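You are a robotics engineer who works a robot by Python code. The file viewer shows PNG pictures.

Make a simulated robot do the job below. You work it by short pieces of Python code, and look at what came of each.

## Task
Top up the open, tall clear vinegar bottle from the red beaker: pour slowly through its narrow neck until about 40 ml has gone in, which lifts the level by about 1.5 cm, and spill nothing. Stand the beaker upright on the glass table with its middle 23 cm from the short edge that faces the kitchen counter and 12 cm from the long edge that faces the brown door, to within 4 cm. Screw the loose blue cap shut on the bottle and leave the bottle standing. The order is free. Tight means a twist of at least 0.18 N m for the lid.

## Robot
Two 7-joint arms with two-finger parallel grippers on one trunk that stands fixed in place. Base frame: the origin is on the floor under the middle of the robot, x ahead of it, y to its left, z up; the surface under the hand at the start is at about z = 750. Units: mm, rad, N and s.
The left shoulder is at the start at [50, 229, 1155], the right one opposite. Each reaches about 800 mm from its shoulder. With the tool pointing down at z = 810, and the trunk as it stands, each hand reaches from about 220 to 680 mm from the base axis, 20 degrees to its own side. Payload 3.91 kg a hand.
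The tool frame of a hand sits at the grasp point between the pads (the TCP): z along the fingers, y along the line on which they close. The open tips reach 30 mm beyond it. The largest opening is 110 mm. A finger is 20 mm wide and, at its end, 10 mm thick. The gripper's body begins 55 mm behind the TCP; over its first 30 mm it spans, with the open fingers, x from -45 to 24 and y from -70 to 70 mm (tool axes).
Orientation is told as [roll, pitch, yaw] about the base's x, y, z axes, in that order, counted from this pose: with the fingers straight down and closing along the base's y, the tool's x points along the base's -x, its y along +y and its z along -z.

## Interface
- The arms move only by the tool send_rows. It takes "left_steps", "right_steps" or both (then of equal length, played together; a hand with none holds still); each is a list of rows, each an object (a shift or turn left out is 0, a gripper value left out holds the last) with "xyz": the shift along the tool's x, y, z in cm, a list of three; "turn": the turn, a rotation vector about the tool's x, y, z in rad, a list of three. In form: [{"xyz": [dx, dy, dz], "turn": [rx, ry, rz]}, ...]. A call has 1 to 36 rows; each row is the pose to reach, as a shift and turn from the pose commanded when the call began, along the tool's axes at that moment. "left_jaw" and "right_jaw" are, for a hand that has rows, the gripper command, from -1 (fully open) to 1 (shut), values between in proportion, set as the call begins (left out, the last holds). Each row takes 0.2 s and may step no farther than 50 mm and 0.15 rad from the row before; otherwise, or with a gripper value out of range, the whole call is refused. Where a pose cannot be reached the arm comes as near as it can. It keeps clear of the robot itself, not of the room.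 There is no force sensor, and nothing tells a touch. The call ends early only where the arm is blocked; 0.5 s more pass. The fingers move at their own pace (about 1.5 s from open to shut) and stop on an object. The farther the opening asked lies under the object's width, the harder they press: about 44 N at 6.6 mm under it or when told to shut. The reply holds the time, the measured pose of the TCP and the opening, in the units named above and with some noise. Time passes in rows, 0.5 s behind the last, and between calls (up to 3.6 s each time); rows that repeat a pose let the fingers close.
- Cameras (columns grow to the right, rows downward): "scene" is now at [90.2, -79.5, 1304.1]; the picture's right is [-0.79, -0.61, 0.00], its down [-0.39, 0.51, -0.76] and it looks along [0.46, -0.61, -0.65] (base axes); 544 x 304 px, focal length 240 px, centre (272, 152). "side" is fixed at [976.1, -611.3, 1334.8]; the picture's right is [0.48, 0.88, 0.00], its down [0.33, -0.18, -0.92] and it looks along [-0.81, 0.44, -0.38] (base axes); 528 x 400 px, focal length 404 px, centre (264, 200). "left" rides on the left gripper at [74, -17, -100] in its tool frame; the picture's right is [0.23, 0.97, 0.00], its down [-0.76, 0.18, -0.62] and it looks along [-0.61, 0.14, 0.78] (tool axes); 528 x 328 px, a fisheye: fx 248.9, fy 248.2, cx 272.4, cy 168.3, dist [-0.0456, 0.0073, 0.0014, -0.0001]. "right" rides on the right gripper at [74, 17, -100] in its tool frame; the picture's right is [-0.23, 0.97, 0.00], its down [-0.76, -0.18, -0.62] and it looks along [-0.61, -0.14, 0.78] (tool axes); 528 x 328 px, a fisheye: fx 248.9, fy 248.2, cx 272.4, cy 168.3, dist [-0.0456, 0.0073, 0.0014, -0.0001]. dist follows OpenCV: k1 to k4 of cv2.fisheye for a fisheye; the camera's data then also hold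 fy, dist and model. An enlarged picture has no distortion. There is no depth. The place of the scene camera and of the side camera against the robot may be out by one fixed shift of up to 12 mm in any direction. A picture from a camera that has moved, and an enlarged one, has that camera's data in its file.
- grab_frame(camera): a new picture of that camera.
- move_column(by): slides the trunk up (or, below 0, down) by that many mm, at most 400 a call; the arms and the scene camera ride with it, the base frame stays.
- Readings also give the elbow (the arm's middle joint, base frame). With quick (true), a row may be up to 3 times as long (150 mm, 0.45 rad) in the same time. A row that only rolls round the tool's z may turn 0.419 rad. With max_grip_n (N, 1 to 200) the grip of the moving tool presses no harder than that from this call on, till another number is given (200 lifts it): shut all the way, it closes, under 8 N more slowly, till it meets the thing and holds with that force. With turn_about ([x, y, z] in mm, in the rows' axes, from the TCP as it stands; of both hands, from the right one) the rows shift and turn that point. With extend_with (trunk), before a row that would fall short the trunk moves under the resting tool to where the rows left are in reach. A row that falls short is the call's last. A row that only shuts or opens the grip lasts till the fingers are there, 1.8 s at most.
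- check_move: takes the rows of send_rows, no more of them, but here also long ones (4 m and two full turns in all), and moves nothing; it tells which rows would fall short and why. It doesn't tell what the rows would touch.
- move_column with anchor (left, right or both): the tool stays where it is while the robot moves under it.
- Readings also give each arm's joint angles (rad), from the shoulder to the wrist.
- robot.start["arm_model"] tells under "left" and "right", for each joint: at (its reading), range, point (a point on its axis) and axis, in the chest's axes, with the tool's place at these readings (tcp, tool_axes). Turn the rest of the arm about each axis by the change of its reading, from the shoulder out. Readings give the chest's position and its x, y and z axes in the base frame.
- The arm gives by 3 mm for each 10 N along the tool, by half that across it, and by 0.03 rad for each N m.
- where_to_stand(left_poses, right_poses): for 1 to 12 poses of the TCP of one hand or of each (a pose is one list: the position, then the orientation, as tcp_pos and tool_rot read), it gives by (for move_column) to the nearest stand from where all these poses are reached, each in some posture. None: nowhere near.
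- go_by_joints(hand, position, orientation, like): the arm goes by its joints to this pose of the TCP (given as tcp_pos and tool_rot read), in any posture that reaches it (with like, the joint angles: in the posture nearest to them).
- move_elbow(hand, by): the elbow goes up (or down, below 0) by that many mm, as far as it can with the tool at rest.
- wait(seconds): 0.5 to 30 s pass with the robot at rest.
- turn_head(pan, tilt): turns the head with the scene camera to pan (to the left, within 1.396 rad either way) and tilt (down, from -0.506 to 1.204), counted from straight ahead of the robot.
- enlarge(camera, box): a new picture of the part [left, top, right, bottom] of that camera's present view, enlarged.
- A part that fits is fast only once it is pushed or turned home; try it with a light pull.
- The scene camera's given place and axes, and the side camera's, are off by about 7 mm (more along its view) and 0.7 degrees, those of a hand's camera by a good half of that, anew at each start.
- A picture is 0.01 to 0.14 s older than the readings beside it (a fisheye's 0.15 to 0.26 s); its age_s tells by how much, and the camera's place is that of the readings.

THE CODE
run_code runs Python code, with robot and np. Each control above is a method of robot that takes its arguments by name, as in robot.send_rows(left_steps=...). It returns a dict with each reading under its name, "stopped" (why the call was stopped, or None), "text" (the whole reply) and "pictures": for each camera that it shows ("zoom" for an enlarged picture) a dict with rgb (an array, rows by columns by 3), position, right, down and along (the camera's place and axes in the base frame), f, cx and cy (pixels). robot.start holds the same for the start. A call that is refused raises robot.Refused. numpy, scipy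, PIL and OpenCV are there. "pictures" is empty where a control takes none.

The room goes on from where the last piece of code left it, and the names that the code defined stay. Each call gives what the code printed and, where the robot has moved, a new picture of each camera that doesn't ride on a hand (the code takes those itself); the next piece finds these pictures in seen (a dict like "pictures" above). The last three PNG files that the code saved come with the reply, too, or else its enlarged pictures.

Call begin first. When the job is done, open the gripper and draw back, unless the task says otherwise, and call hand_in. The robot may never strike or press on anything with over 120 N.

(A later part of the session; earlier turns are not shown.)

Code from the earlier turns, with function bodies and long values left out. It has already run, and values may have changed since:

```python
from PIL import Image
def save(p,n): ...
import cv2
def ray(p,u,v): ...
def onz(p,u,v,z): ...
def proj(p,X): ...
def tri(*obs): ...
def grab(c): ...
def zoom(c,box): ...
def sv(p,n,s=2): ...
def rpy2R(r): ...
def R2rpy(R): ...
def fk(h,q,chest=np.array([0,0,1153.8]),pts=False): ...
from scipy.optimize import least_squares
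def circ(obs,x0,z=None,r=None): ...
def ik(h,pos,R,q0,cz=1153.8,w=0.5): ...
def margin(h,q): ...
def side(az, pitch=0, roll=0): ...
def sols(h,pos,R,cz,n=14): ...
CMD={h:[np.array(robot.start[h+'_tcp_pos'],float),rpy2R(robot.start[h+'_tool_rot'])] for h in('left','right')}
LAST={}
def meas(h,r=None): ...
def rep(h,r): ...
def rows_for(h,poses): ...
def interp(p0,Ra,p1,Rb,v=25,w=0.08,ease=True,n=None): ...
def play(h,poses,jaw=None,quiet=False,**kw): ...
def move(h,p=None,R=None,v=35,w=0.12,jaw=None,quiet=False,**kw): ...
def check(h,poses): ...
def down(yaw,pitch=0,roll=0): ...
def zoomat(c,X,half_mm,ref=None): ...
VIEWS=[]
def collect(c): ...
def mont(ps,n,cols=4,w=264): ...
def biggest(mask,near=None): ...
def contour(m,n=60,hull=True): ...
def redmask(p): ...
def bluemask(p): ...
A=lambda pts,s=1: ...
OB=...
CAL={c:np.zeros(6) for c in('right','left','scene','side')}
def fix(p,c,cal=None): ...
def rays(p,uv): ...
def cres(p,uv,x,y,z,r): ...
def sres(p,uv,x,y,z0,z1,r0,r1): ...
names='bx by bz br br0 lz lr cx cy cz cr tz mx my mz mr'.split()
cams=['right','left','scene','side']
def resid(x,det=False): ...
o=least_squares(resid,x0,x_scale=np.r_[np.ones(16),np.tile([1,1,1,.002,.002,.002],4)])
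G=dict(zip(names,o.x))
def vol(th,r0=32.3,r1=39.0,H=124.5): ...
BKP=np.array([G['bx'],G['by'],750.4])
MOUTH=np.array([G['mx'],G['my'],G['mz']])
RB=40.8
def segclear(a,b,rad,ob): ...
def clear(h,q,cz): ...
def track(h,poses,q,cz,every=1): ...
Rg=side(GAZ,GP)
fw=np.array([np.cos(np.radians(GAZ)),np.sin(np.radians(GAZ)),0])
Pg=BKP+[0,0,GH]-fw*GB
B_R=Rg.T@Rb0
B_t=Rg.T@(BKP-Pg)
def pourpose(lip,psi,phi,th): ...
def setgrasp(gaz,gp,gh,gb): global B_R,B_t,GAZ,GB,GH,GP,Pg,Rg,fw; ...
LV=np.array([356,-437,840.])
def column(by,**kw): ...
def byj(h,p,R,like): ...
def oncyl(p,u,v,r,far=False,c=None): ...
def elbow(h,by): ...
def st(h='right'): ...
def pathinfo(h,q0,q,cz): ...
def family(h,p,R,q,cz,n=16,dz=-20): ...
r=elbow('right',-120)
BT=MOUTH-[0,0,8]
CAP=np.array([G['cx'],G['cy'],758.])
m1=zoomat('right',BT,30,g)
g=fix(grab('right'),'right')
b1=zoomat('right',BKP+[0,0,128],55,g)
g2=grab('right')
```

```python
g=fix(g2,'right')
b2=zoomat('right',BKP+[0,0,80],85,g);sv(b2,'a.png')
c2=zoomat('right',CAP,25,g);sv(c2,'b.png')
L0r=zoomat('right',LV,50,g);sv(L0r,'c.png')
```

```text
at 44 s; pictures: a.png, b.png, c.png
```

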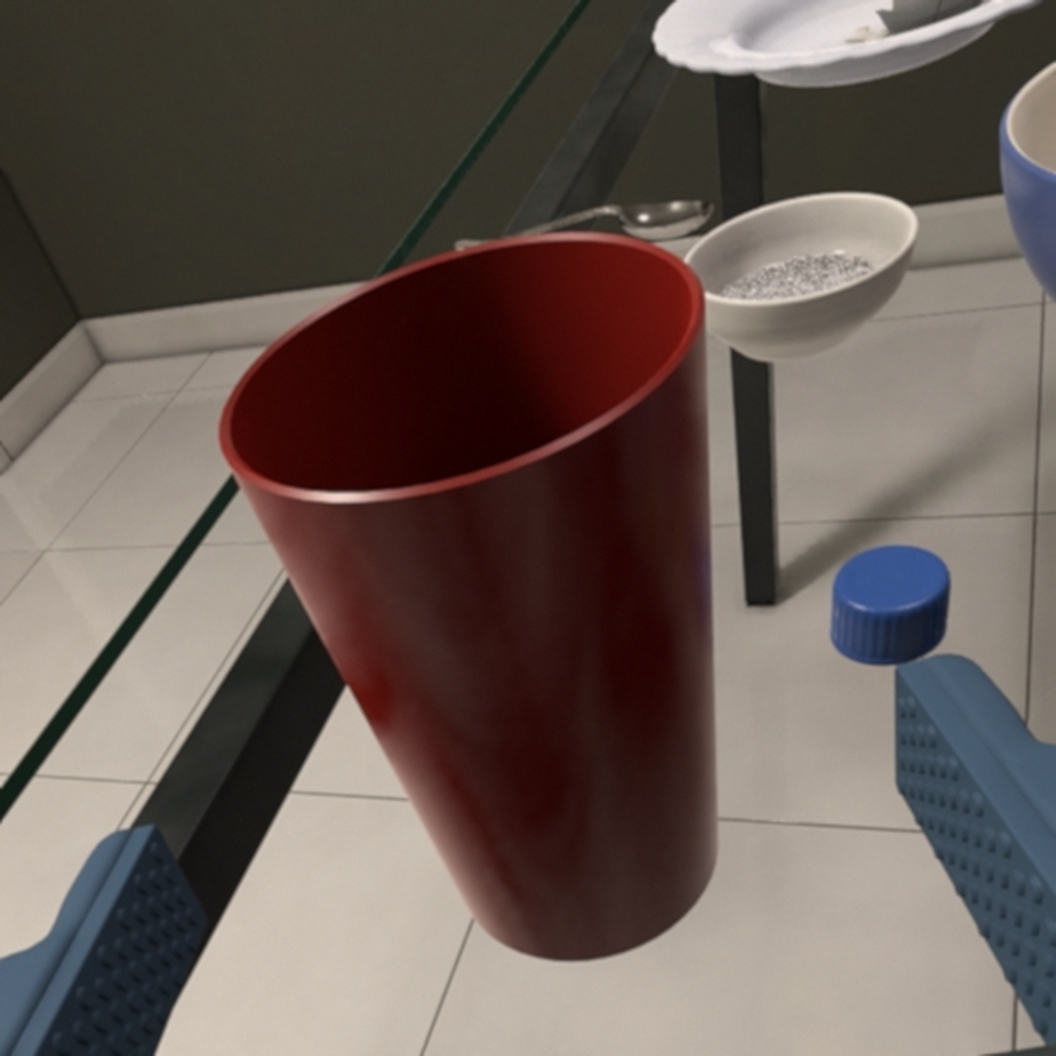

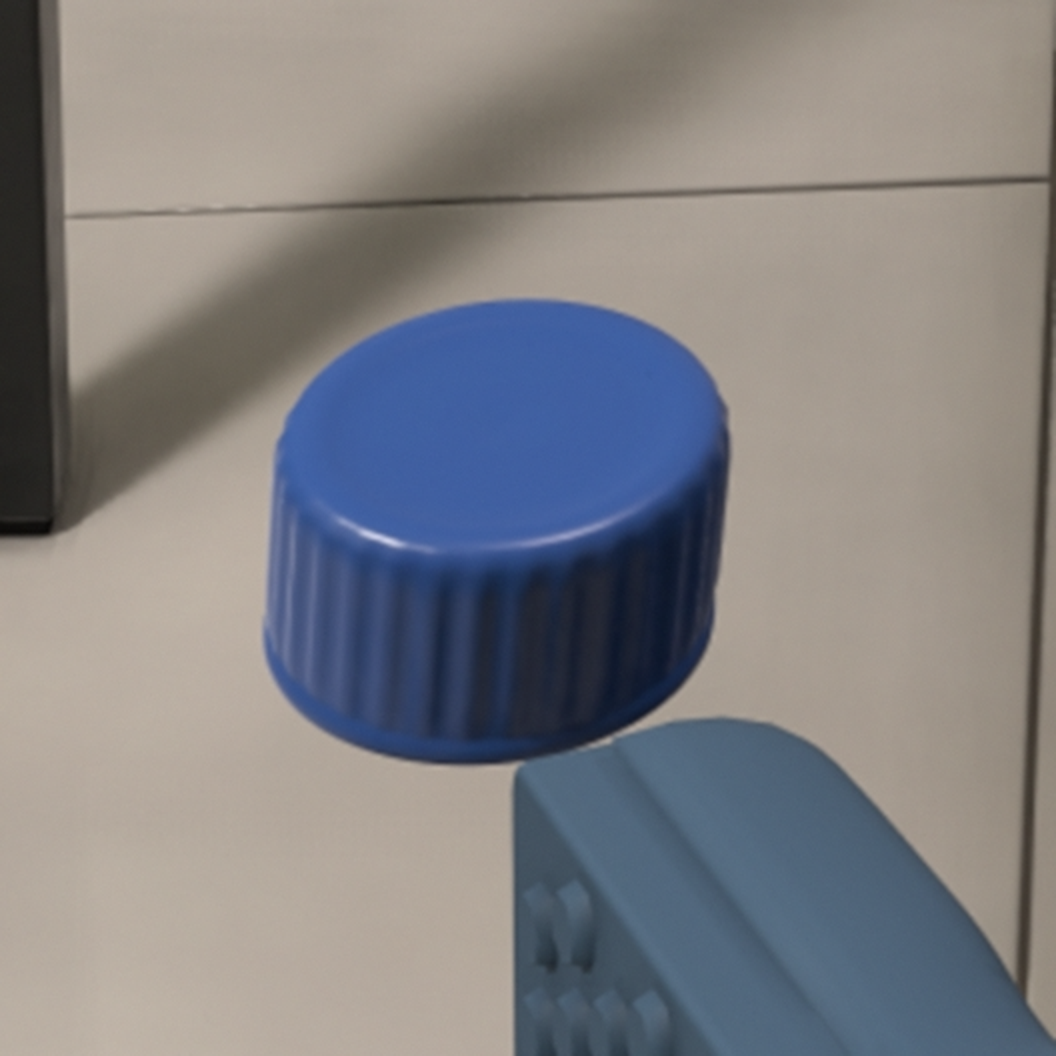

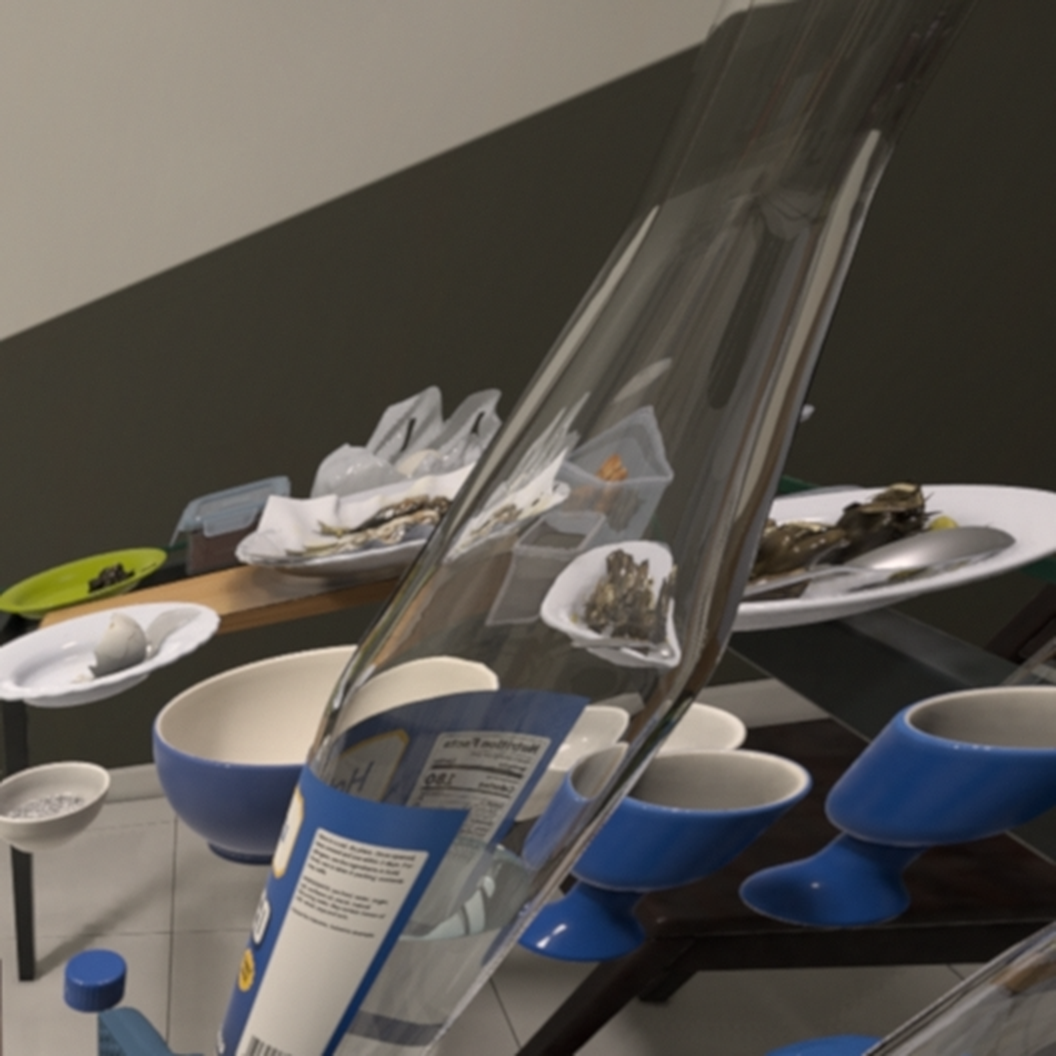

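```python
OB+=[('right','mouth',m1,A([(325,470),(440,417),(627,515),(530,572)],2)),
('right','rim',b1,A([(158,600),(600,281),(890,505),(460,833)],2)),
('right','rim',b2,A([(220,430),(580,232),(706,305),(345,503)],2)),
('right','bksil',b2,A([(290,578),(410,800),(470,912),(570,961),(680,915),(717,850),(712,600)],2)),
('right','cap',c2,A([(525,298),(729,435),(714,620),(470,765),(264,640),(277,450)],2))]
o=least_squares(resid,o.x,x_scale=np.r_[np.ones(16),np.tile([1,1,1,.002,.002,.002],4)])
sd=np.sqrt(np.diag(np.linalg.inv(o.jac.T@o.jac)))
G=dict(zip(names,o.x));print({k:(round(float(v),1),round(float(s),1)) for (k,v),s in zip(G.items(),sd)})
for j,c in enumerate(cams):CAL[c]=o.x[16+6*j:22+6*j];print(c,CAL[c].round(4))
resid(o.x,True)
NOM={}
def camtool(c,p,r=None):
    # corrected picture data expressed in the tool frame of hand c
    tp,tR=meas(c,r);q=fix(p,c);q['position']=tR.T@(q['position']-tp)
    for k in('right','down','along'):q[k]=tR.T@q[k]
    return q
rr=robot.wait(seconds=0.5);LAST['r']=rr
bt_=camtool('right',b2)
print('cam in tool',bt_['position'])
for uv,y in[((155,825),-55),((208,920),-55),((897,672),55),((897,783),55)]:
    o_,d_=ray(bt_,uv[0]/2,uv[1]/2);print((o_+d_*(y-o_[1])/d_[1]).round(1),(o_+d_*(30-o_[2])/d_[2]).round(1))
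print('level',[oncyl(fix(L0r,'right'),u/2,v/2,29.1,c=np.array([G['mx'],G['my']]))[2] for u,v in[(410,940),(460,937)]])
```

```text
{'bx': (440.3, 0.1), 'by': (-304.4, 0.1), 'bz': (881.3, 0.2), 'br': (40.9, 0.1), 'br0': (33.6, 0.1), 'lz': (781.9, 0.7), 'lr': (33.6, 0.2), 'cx': (459.4, 0.1), 'cy': (-416.3, 0.2), 'cz': (768.3, 0.4), 'cr': (15.7, 0.1), 'tz': (752.9, 0.3), 'mx': (356.6, 0.2), 'my': (-436.7, 0.2), 'mz': (983.0, 0.2), 'mr': (10.1, 0.1)}
right [ 4.4900e-01 -5.1070e-01 -7.3105e+00 -9.0000e-04 -8.5000e-03  1.1000e-03]
left [ 4.9203e+00  1.3810e+00  3.0006e+00  1.5000e-03  5.3000e-03 -5.0000e-04]
scene [-3.7034 -1.8798  2.3904  0.0063 -0.0113 -0.0039]
side [-6.57440e+00  1.32717e+01 -6.10750e+00  5.60000e-03  4.70000e-03
 -4.60000e-03]
right rim 0.57
right liq 0.17
right cap 0.45
right rim 0.53
right liq 0.53
right cap 0.18
right cap 0.34
right rim 0.7
right liq 0.4
right rim 0.53
right liq 0.36
right cap 0.42
right rim 0.6
right liq 0.28
right cap 0.38
scene cap 0.32
side cap 0.31
right mouth 0.52
right mouth 0.61
right mouth 0.78
right mouth 0.23
scene rim 0.26
scene bksil 1.0
side rim 0.85
side bksil 0.29
side rim 0.63
side bksil 0.72
scene mouth 0.43
side mouth 0.53
right bksil 1.27
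left rim 0.13
left bksil 1.06
left liq 0.48
right mouth 0.42
right rim 0.31
right rim 0.62
right bksil 0.71
right cap 0.62
cam in tool [  79.22277085   17.82724191 -107.36240758]
[ 12.1 -55.   25. ] [  9.5 -57.8  30. ]
[ -7.  -55.   25.7] [ -9.8 -57.4  30. ]
[10.1 55.  27.6] [ 8.9 55.7 30. ]
[-8.  55.  27.9] [-9.4 55.6 30. ]
level [np.float64(839.789260326352), np.float64(839.0455309456829)]
at 45 s; pictures: scene, side
```

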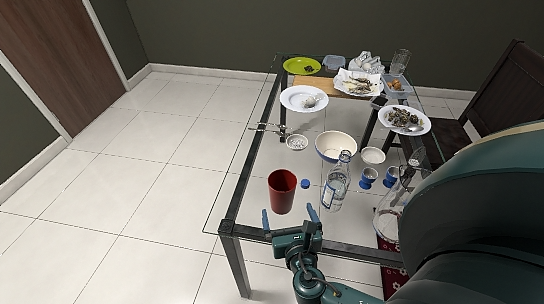

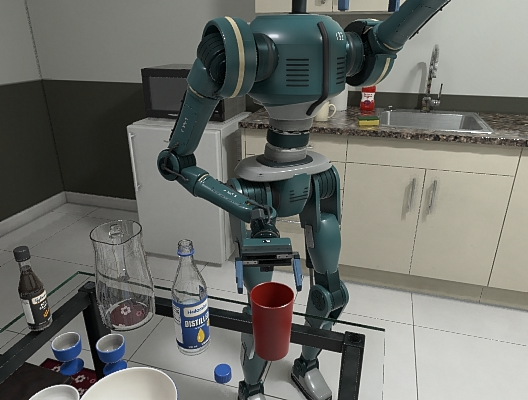

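```python
BKP=np.array([G['bx'],G['by'],752.3]);MOUTH=np.array([G['mx'],G['my'],G['mz']]);HB=G['bz']-752.3
setgrasp(-25,15,75,5)
move('right',Pg-fw*35+[0,0,5],Rg,v=20)
move('right',Pg,Rg,v=12)
sv(grab('right'),'a.png');sv(zoom('side',[200,240,340,380]),'b.png')
```

```text
right t 46.3 pos [ 404.5 -288.   832.9] err [ 0.5 -0.5  0.6] rerr [ 0.002 -0.001  0.002] open 110.1 q [-0.302, 0.339, -0.393, 1.695, -1.29, -0.827, -1.415] elb [-22.5, -324.3, 985.2] cz 1272.4  
right t 47.8 pos [ 436.1 -303.3  827. ] err [ 0.3 -1.  -0.3] rerr [ 0.003 -0.001  0.004] open 110.1 q [-0.213, 0.342, -0.375, 1.602, -1.251, -0.78, -1.415] elb [7.4, -325.1, 980.8] cz 1272.4
at 48 s; pictures: scene, side, a.png, b.png
```

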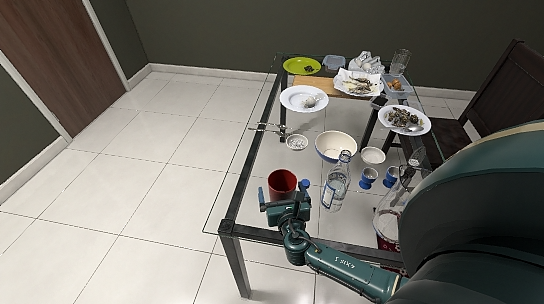

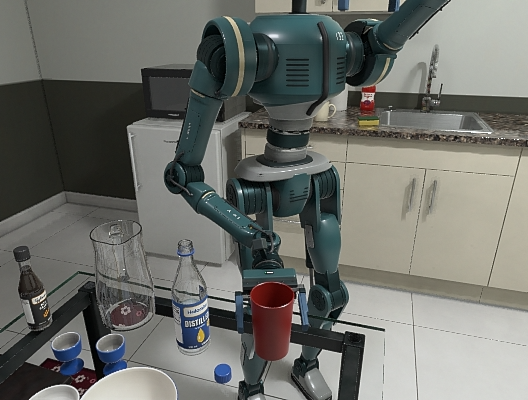

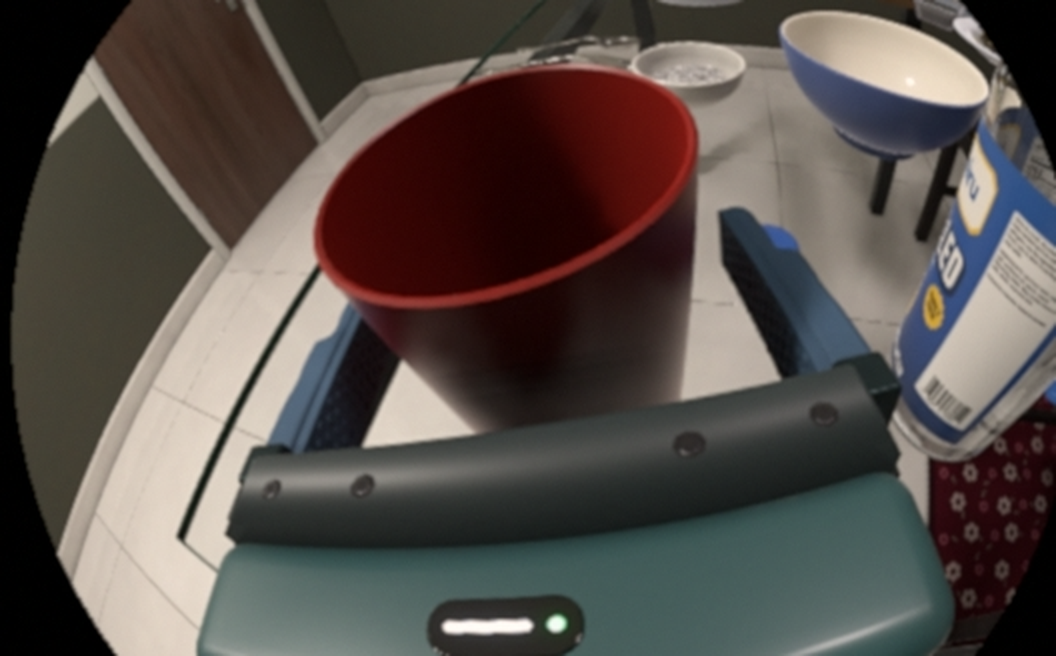

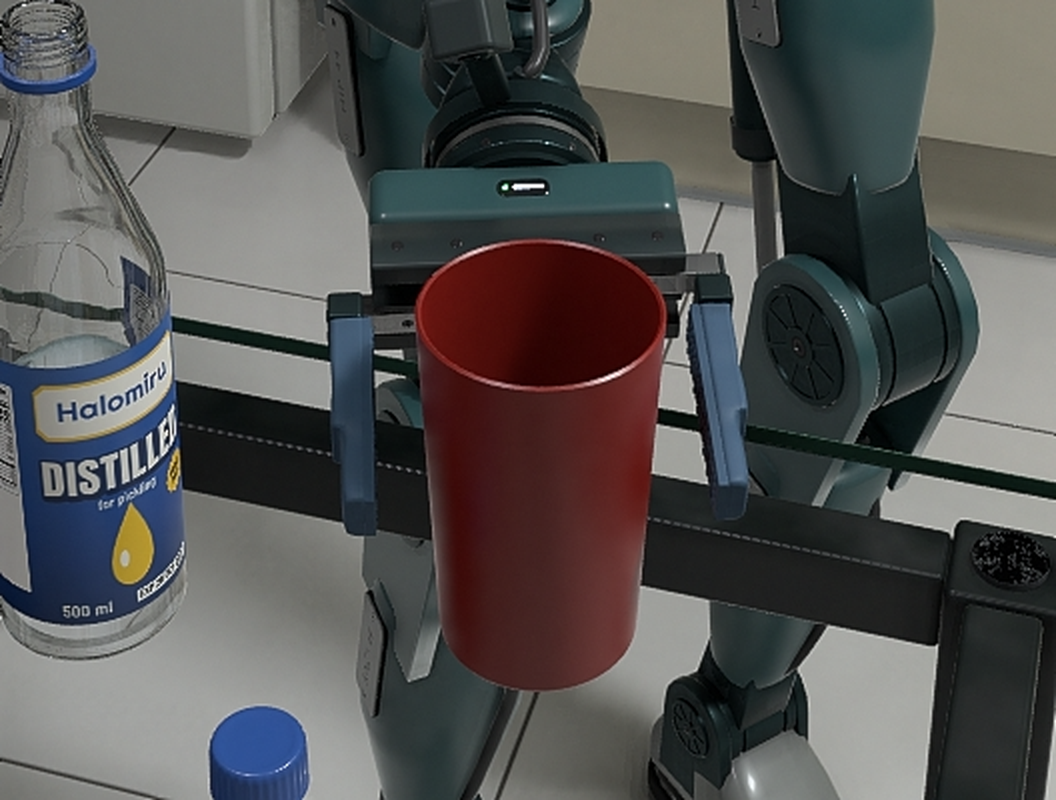

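```python
def jawfor(w): return float(np.clip(1-2*w/110,-1,1))
def hold(h,n=1,jaw=None,quiet=False,**kw): return play(h,[tuple(CMD[h])]*n,jaw,quiet,**kw)
RIMBOX=[140,10,370,170]
def rimpic():
    LAST['r']=robot.wait(seconds=0.5);return camtool('right',zoom('right',RIMBOX))
def inner_rim_pts(p):
    # outer outline of the bright red rim band
    a=p['rgb'].astype(float);m=(a[...,0]>1.9*a[...,1]+25)&(a[...,0]>60)
    return contour(biggest(cv2.morphologyEx(m.astype(np.uint8),cv2.MORPH_CLOSE,np.ones((5,5)))>0),80)
rp0=rimpic()
hold('right',4,jaw=jawfor(84))
hold('right',1,jaw=1,max_grip_n=30);hold('right',3)
rp1=rimpic()
def drawrim(p,n,extra=None,s=2):
    im=cv2.resize(p['rgb'],None,fx=s,fy=s,interpolation=cv2.INTER_CUBIC);t=np.linspace(0,2*np.pi,72)
    P=B_t+(B_R@np.stack([RB*np.cos(t),RB*np.sin(t),np.full(72,HB)])).T
    for u,v in proj(p,P)*s:cv2.circle(im,(int(u),int(v)),2,(0,255,0),-1)
    Image.fromarray(im).save(n)
drawrim(rp0,'a.png');drawrim(rp1,'b.png')
```

```text
right t 49.6 pos [ 436.2 -303.4  827. ] err [ 0.4 -1.1 -0.3] rerr [ 0.003 -0.     0.004] open 83.7 q [-0.211, 0.342, -0.375, 1.602, -1.25, -0.78, -1.415] elb [7.4, -325.1, 980.8] cz 1272.4  
right t 50.9 pos [ 436.1 -303.6  827. ] err [ 0.3 -1.3 -0.3] rerr [ 0.003 -0.003  0.004] open 75.7 q [-0.213, 0.342, -0.375, 1.602, -1.251, -0.78, -1.414] elb [7.4, -325.1, 980.8] cz 1272.4  
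right t 51.6 pos [ 436.1 -303.6  827. ] err [ 0.3 -1.3 -0.3] rerr [ 0.003 -0.003  0.004] open 75.7 q [-0.213, 0.342, -0.375, 1.602, -1.251, -0.78, -1.414] elb [7.4, -325.1, 980.8] cz 1272.4
at 52 s; pictures: scene, side, a.png, b.png
```

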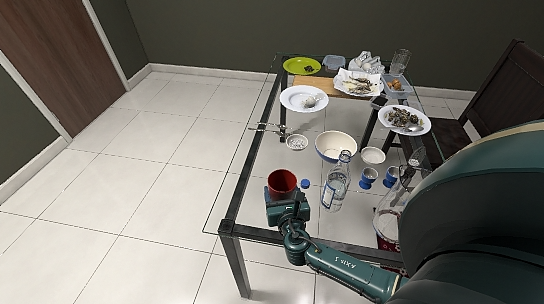

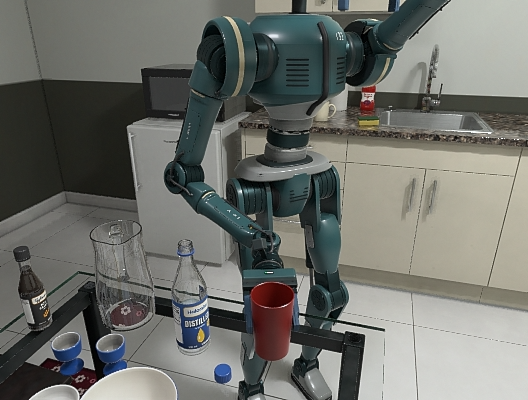

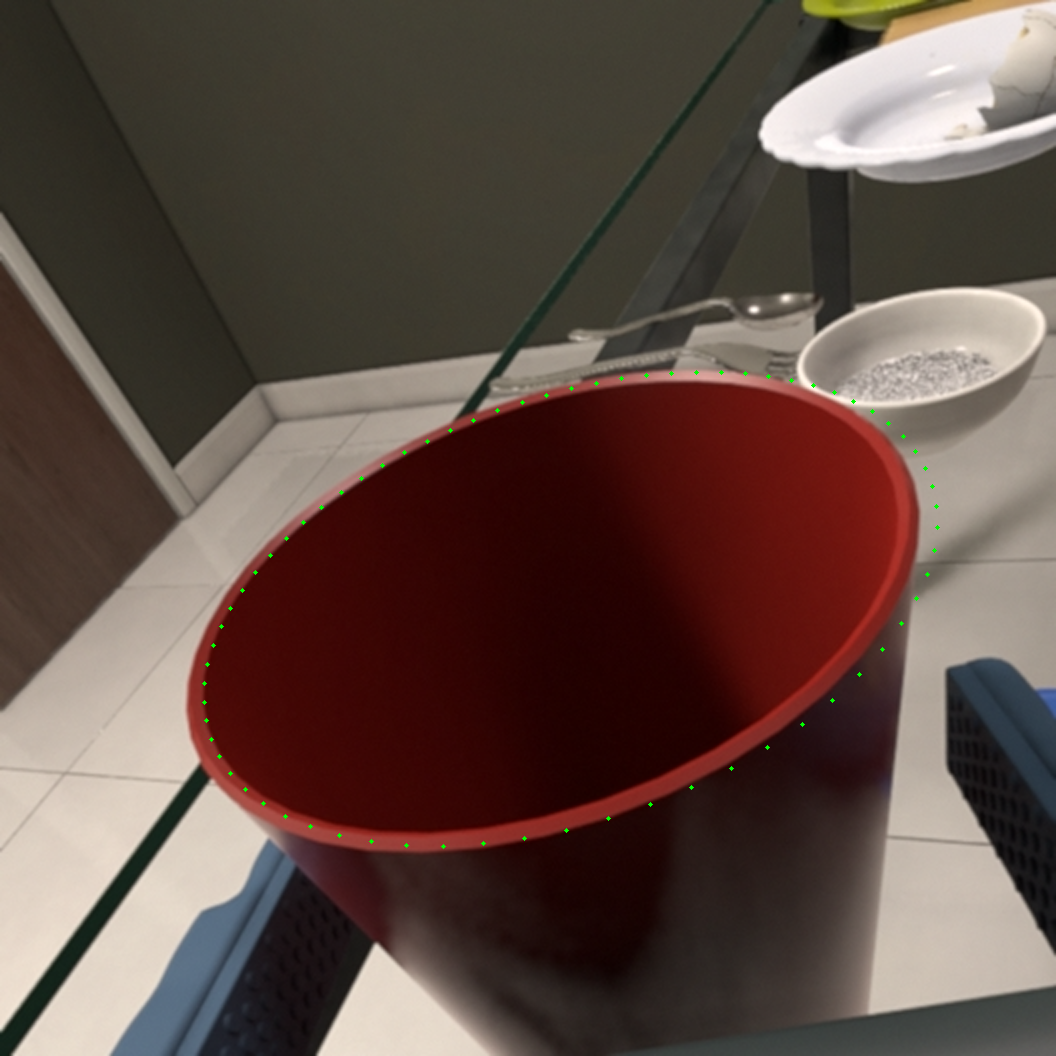

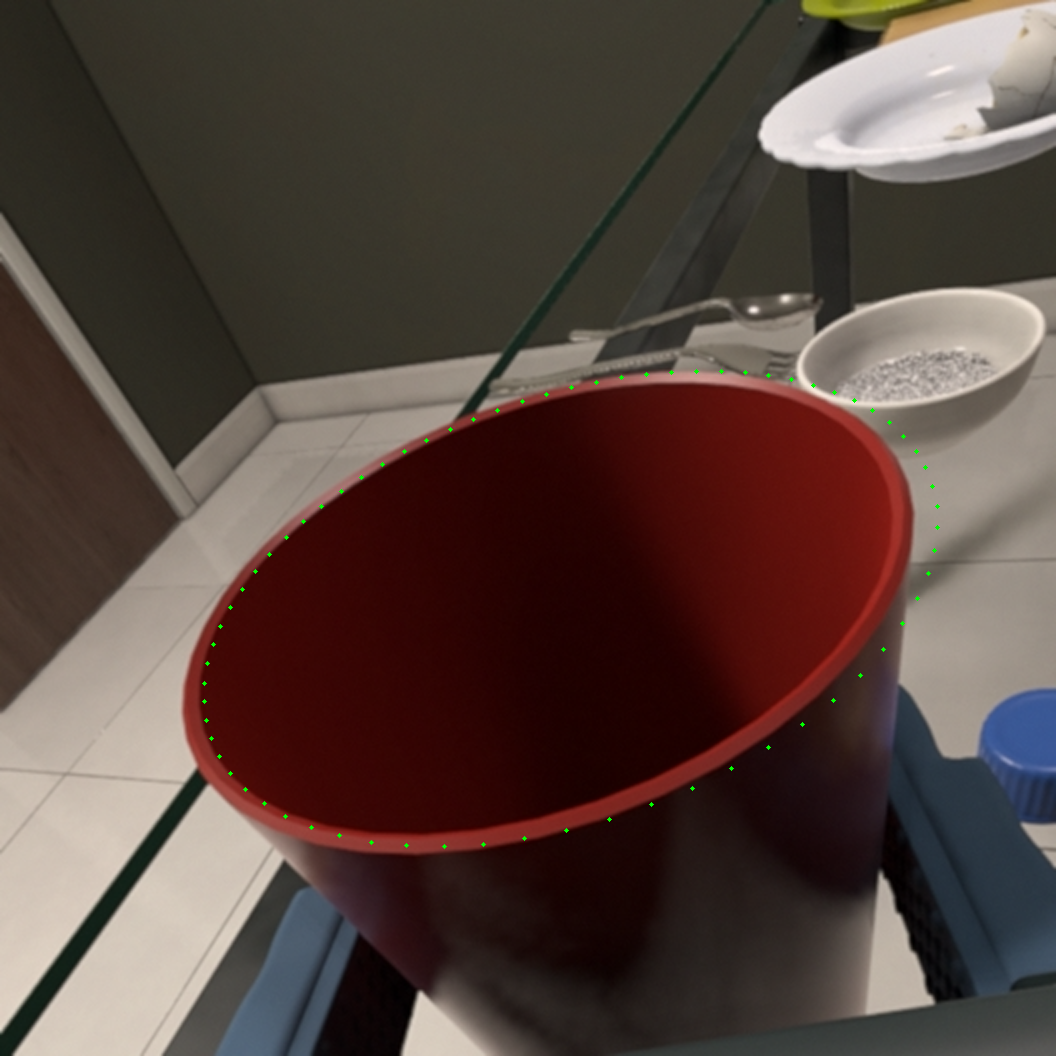

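```python
move('right',Pg+[0,0,25],v=6);move('right',Pg+[0,0,110],v=12);print(st())
rp2=rimpic()
def fitrim(p,show=None):
    a=cv2.GaussianBlur(p['rgb'].astype(np.float32),(0,0),0.8);Rc=a[...,0]
    x=np.zeros(3);t=np.linspace(0,2*np.pi,90,endpoint=False)
    from scipy.ndimage import map_coordinates
    for it in range(3):
        pts=[]
        for ti in t:
            rs=np.linspace(33,41.5,86);P=B_t+(B_R@(x+np.stack([rs*np.cos(ti),rs*np.sin(ti),np.full(len(rs),HB)],1)).T).T
            uv=proj(p,P);val=map_coordinates(Rc,[uv[:,1]-.5,uv[:,0]-.5],order=1,mode='nearest')
            gd=np.gradient(val);k=np.argmax(gd)
            if gd[k]>1.2 and 1<k<84:pts.append(uv[k])
        pts=np.array(pts)
        q=dict(p);q['position']=B_R.T@(p['position']-B_t)
        for k in('right','down','along'):q[k]=B_R.T@p[k]
        oo=least_squares(lambda y:cres(q,pts,y[0],y[1],HB+y[2],39.1),x,loss='soft_l1',f_scale=0.2);x=oo.x
    return x.round(2),len(pts),np.median(np.abs(oo.fun)).round(2)
for p in(rp0,rp1,rp2):print(fitrim(p))
drawrim(rp2,'a.png')
sb=zoomat('side',BKP+[0,0,175],85);sv(sb,'b.png')
```

```text
right t 53.8 pos [ 436.7 -302.1  851.8] err [ 0.9  0.2 -0.5] rerr [ 0.004 -0.001  0.004] open 75.7 q [-0.236, 0.36, -0.358, 1.71, -1.164, -0.799, -1.524] elb [-0.1, -330.8, 984.6] cz 1272.4  
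right t 56.5 pos [ 436.5 -302.1  938.1] err [0.7 0.2 0.8] rerr [ 0.003 -0.002  0.004] open 75.7 q [-0.255, 0.428, -0.323, 2.014, -0.899, -0.929, -1.829] elb [-5.0, -353.1, 995.2] cz 1272.4  
{'jug': 118, 'handle': 107, 'bottle': 49, 'soy': 296, 'tab': 159}
(array([0.1 , 1.89, 0.13]), 89, np.float64(0.23))
(array([ 0.28,  2.43, -0.11]), 89, np.float64(0.28))
(array([ 0.44, -0.4 , -0.64]), 90, np.float64(0.19))
at 57 s; pictures: scene, side, a.png, b.png
```

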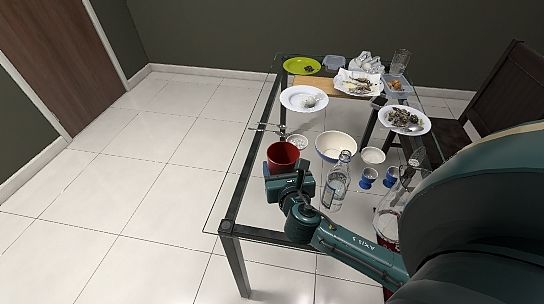

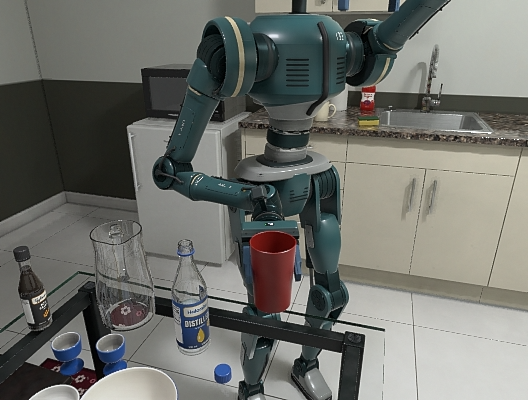

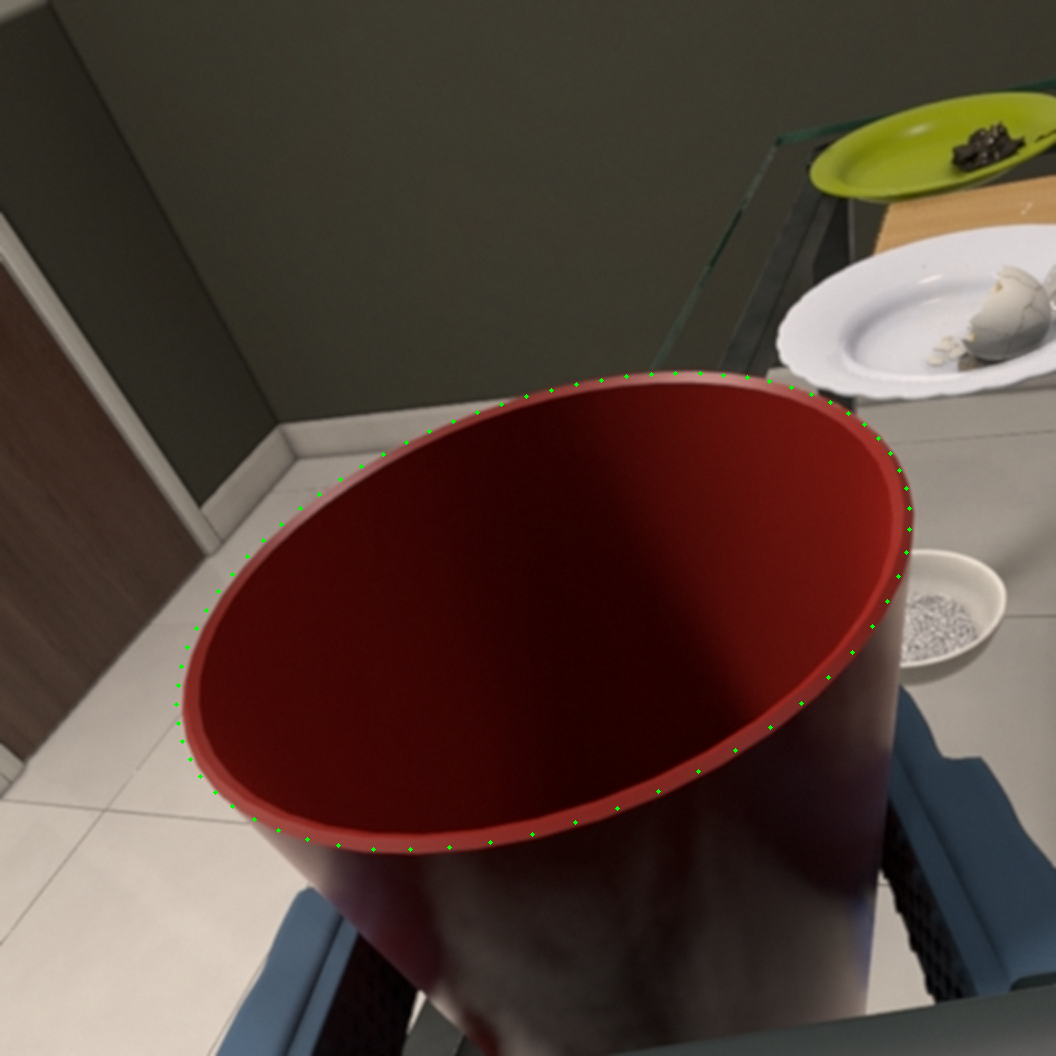

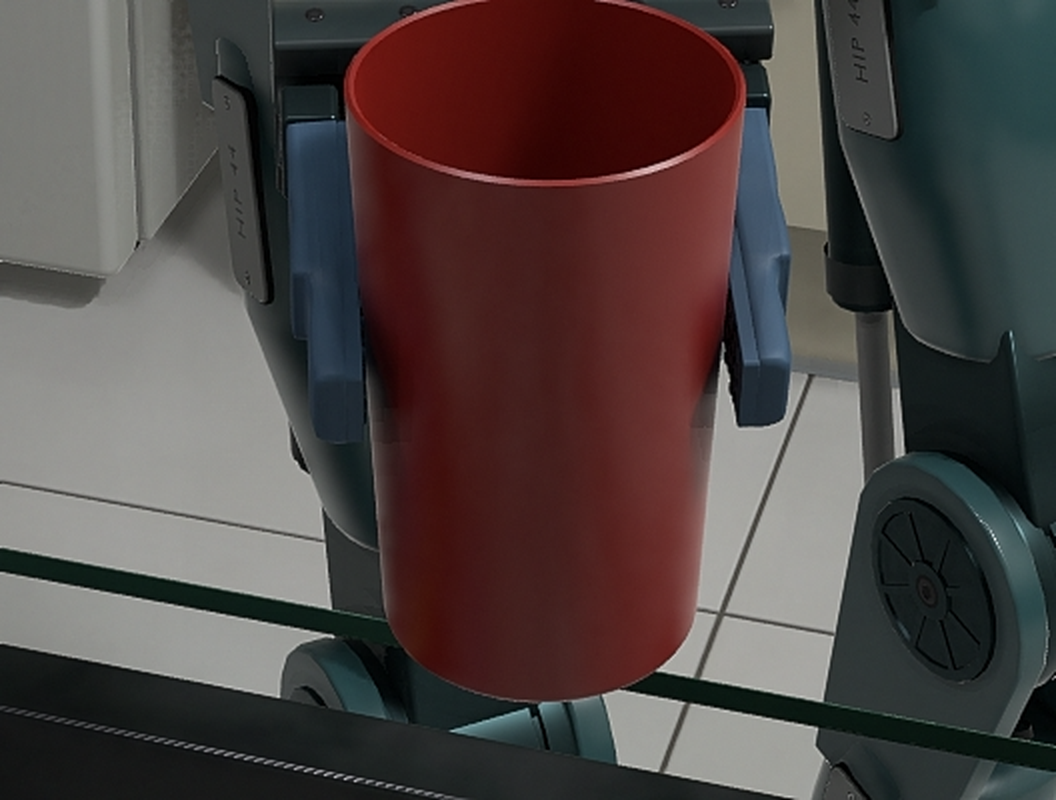

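```python
for p in(bt_,rp0,rp1,rp2):print(p['position'].round(1),p['along'].round(4),p['right'].round(4),p['cx'],p['cy'],p['f'])
for i in range(4):
    r=robot.enlarge(camera='right',box=RIMBOX);z=r['pictures']['zoom']
    print(z['position'],z['along'],r.get('right_tcp_pos'),r.get('right_tool_rot'))
    rr=robot.wait(seconds=0.5);print('   ',rr['right_tcp_pos'],rr['right_tool_rot'],fk('right',rr['right_joint angles'],np.array(rr['chest position']))[0].round(1))
for d in VIEWS[:5]:
    q=camtool('right',d['full'],d['r']);print(q['position'].round(1),q['along'].round(4))
```

```text
[  79.2   17.8 -107.4] [-0.6039 -0.1518  0.7825] [-0.2331  0.9724  0.0087] 255.6 472.9 511.5
[  79.5   16.  -106.5] [-0.6042 -0.1499  0.7826] [-0.2332  0.9724  0.0061] 313.1 450.1 425.2
[  79.6   15.9 -106.4] [-0.6056 -0.1496  0.7816] [-0.233   0.9725  0.0056] 313.1 450.1 425.2
[  78.8   18.5 -106. ] [-0.6036 -0.1484  0.7833] [-0.2325  0.9726  0.0051] 313.1 450.1 425.2
[ 358.5 -285.  1035.4] [ 0.6046 -0.1215 -0.7872] None None
    [436.4, -301.9, 937.7] [-0.014, 1.308, 2.696] [ 437.  -302.5  938.1]
[ 358.4 -285.  1035.4] [ 0.6044 -0.1215 -0.7874] None None
    [436.4, -301.9, 937.7] [-0.014, 1.308, 2.696] [ 437.  -302.5  938.1]
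[ 358.4 -285.  1035.3] [ 0.6044 -0.1214 -0.7874] None None
    [436.4, -301.9, 937.7] [-0.014, 1.308, 2.696] [ 437.  -302.5  938.1]
[ 358.4 -285.  1035.4] [ 0.6044 -0.1214 -0.7873] None None
    [436.4, -301.9, 937.8] [-0.014, 1.308, 2.696] [ 437.  -302.5  938.1]
[  78.9   18.3 -106.1] [-0.6058 -0.1495  0.7814]
[  79.2   19.1 -104.5] [-0.6061 -0.1492  0.7813]
[  78.5   18.2 -105.7] [-0.6043 -0.1493  0.7826]
[  78.    16.9 -105. ] [-0.6053 -0.15    0.7817]
[  78.8   18.  -106.4] [-0.6063 -0.1495  0.781 ]
at 59 s; pictures: scene, side, 124_zoom.png, 126_zoom.png, 128_zoom.png
```

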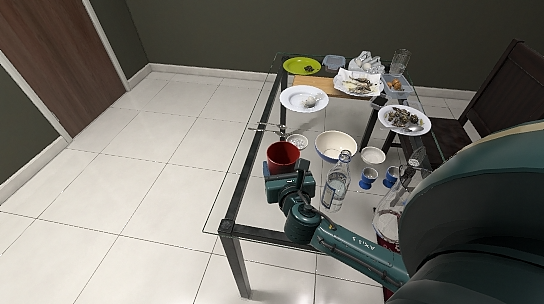

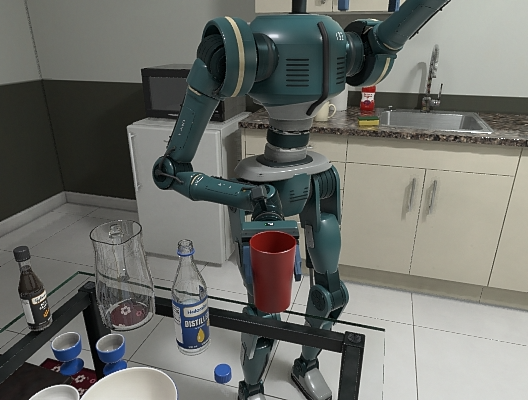

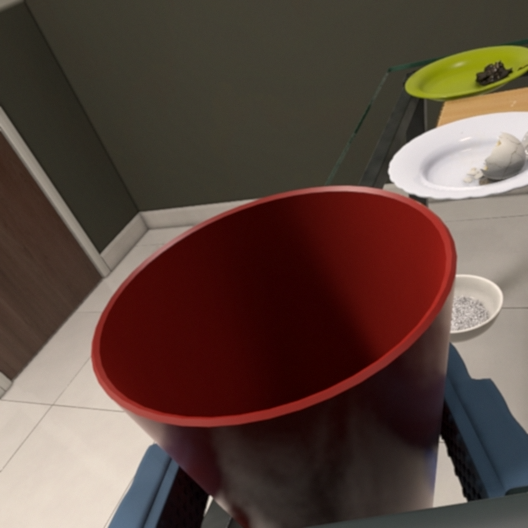

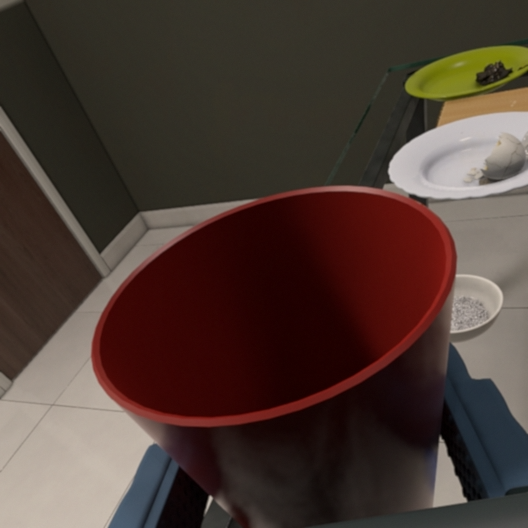

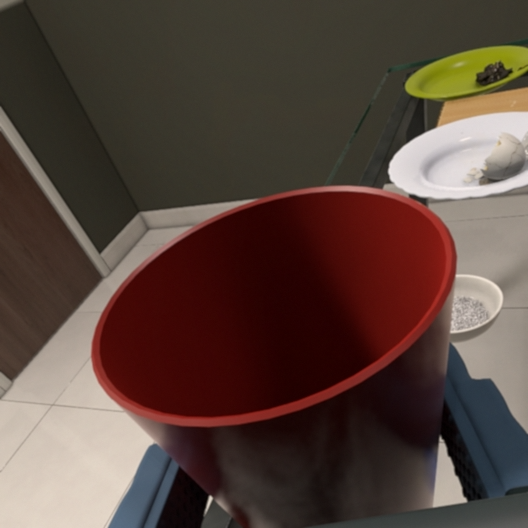

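```python
qs=[camtool('right',d['full'],d['r']) for d in VIEWS[:5]]+[bt_,rp0,rp2]
CT={k:np.mean([q[k] for q in qs],0) for k in('position','right','down','along')}
def intool(p):
    q=dict(p);q.update(CT);return q
def rimpic(): return intool(zoom('right',RIMBOX))
print(fitrim(rimpic()),fitrim(intool(rp1)))
PSI,PHI=-95,-70;DP=np.array([np.cos(np.radians(PSI)),np.sin(np.radians(PSI)),0]);DL=np.cross([0,0,1],DP)
way=[tuple(CMD['right']),pourpose(MOUTH+[45,75,20],PSI,PHI,15),pourpose(MOUTH+[25,40,25],PSI,PHI,38),pourpose(MOUTH+[5,12,25],PSI,PHI,55),pourpose(MOUTH+[0,4,8],PSI,PHI,70),pourpose(MOUTH+[0,4,8],PSI,PHI,80)]
qq=np.array(LAST['r']['right_joint angles'])
for a_,b_ in zip(way[:-1],way[1:]): qq=track('right',interp(*a_,*b_,n=4,ease=False),qq,1272,every=10)
print(check('right',way[1:]))
```

```text
(array([ 0.51,  0.44, -0.8 ]), 90, np.float64(0.22)) (array([ 0.52,  0.49, -0.8 ]), 90, np.float64(0.3))
[ 427. -303.  943.] [-0.29  0.44 -0.3   2.07 -0.85 -0.93 -1.82] e 0.0 m 0.45 elb [ -12. -356.  995.] {'jug': 119, 'handle': 109, 'bottle': 48, 'soy': 297, 'tab': 163}
[ 402. -306.  962.] [-0.4   0.48 -0.22  2.22 -0.69 -0.92 -1.75] e 0.0 m 0.3 elb [ -39. -369. 1009.] {'jug': 123, 'handle': 113, 'bottle': 51, 'soy': 299, 'tab': 177}
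[ 397. -312.  969.] [-0.43  0.51 -0.17  2.26 -0.59 -0.9  -1.71] e 0.0 m 0.25 elb [ -46. -378. 1016.] {'jug': 119, 'handle': 110, 'bottle': 47, 'soy': 297, 'tab': 182}
[ 383. -330.  992.] [-0.55  0.6   0.02  2.36 -0.27 -0.81 -1.57] e 0.0 m 0.15 elb [ -66. -405. 1044.] {'jug': 99, 'handle': 108, 'bottle': 39, 'soy': 291, 'tab': 198}
[ 378. -336.  997.] [-0.6   0.63  0.08  2.38 -0.19 -0.77 -1.53] e 0.0 m 0.13 elb [ -74. -412. 1054.] {'jug': 92, 'handle': 109, 'bottle': 37, 'soy': 289, 'tab': 201}
[ 363. -356. 1012.] [-0.76  0.69  0.29  2.41  0.06 -0.63 -1.42] e 0.0 m 0.11 elb [ -98. -431. 1087.] {'jug': 74, 'handle': 113, 'bottle': 37, 'soy': 285, 'tab': 211}
[ 362. -359. 1012.] [-0.78  0.7   0.32  2.4   0.12 -0.58 -1.39] e 0.0 m 0.12 elb [-101. -433. 1093.] {'jug': 71, 'handle': 112, 'bottle': 36, 'soy': 280, 'tab': 210}
[ 358. -367. 1012.] [-0.86  0.73  0.41  2.35  0.3  -0.43 -1.31] e 0.0 m 0.16 elb [-109. -443. 1112.] {'jug': 64, 'handle': 106, 'bottle': 35, 'soy': 255, 'tab': 207}
[ 357. -368. 1015.] [-0.88  0.75  0.43  2.35  0.34 -0.41 -1.29] e 0.0 m 0.16 elb [-109. -446. 1117.] {'jug': 64, 'handle': 106, 'bottle': 35, 'soy': 252, 'tab': 209}
[ 357. -372. 1023.] [-0.93  0.79  0.48  2.33  0.46 -0.32 -1.24] e 0.0 m 0.18 elb [-110. -456. 1132.] {'jug': 65, 'handle': 106, 'bottle': 36, 'soy': 243, 'tab': 216}
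every row is in reach
at 59 s; pictures: scene, side, 131_zoom.png
```

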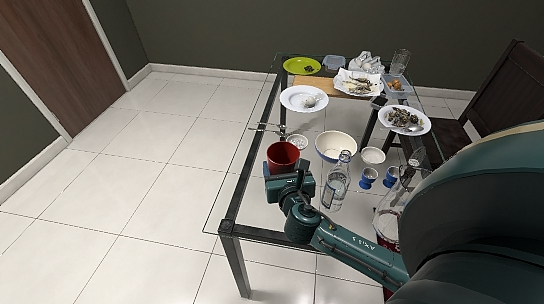

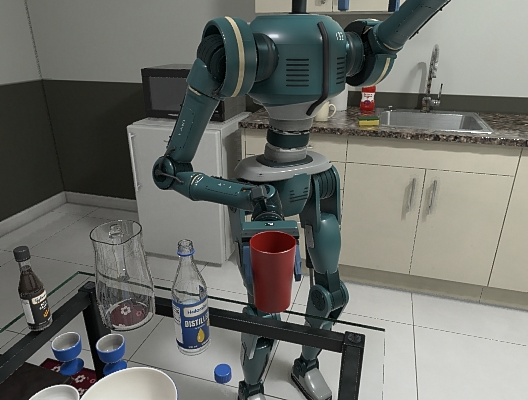

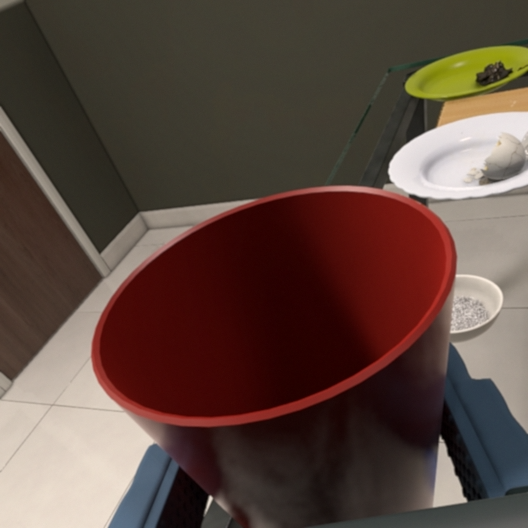

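```python
B_t=B_t+B_R@np.array([0.5,0.45,-0.8])
for w_ in way[1:4]:
    move('right',*w_,v=10,w=0.04);print(st())
robot.wait(seconds=1)
print(fitrim(rimpic()))
sv(grab('right'),'a.png');sv(zoomat('side',MOUTH+[0,40,0],110,fix(grab('side'),'side')),'b.png')
```

```text
right t 61.4 pos [ 402.5 -307.   962.1] err [ 0.8 -0.5  0.3] rerr [-0.004 -0.003  0.002] open 75.7 q [-0.396, 0.482, -0.222, 2.213, -0.698, -0.918, -1.747] elb [-39.9, -368.8, 1009.4] cz 1272.4  
{'jug': 123, 'handle': 113, 'bottle': 50, 'soy': 299, 'tab': 177}
right t 64.8 pos [ 383.9 -329.1  990.5] err [ 1.2  0.7 -1.1] rerr [-0.003  0.002 -0.005] open 75.7 q [-0.548, 0.593, 0.019, 2.363, -0.279, -0.819, -1.576] elb [-67.7, -401.7, 1044.9] cz 1272.5  
{'jug': 99, 'handle': 109, 'bottle': 40, 'soy': 293, 'tab': 198}
right t 67.4 pos [ 361.7 -356.7 1011. ] err [-1.2 -0.8 -0.8] rerr [-0.002 -0.001  0.002] open 75.7 q [-0.757, 0.693, 0.286, 2.405, 0.051, -0.625, -1.412] elb [-98.6, -430.7, 1087.0] cz 1272.5  
{'jug': 74, 'handle': 114, 'bottle': 37, 'soy': 285, 'tab': 211}
(array([-1.52, -1.37,  1.21]), 88, np.float64(0.91))
at 68 s; pictures: scene, side, a.png, b.png
```

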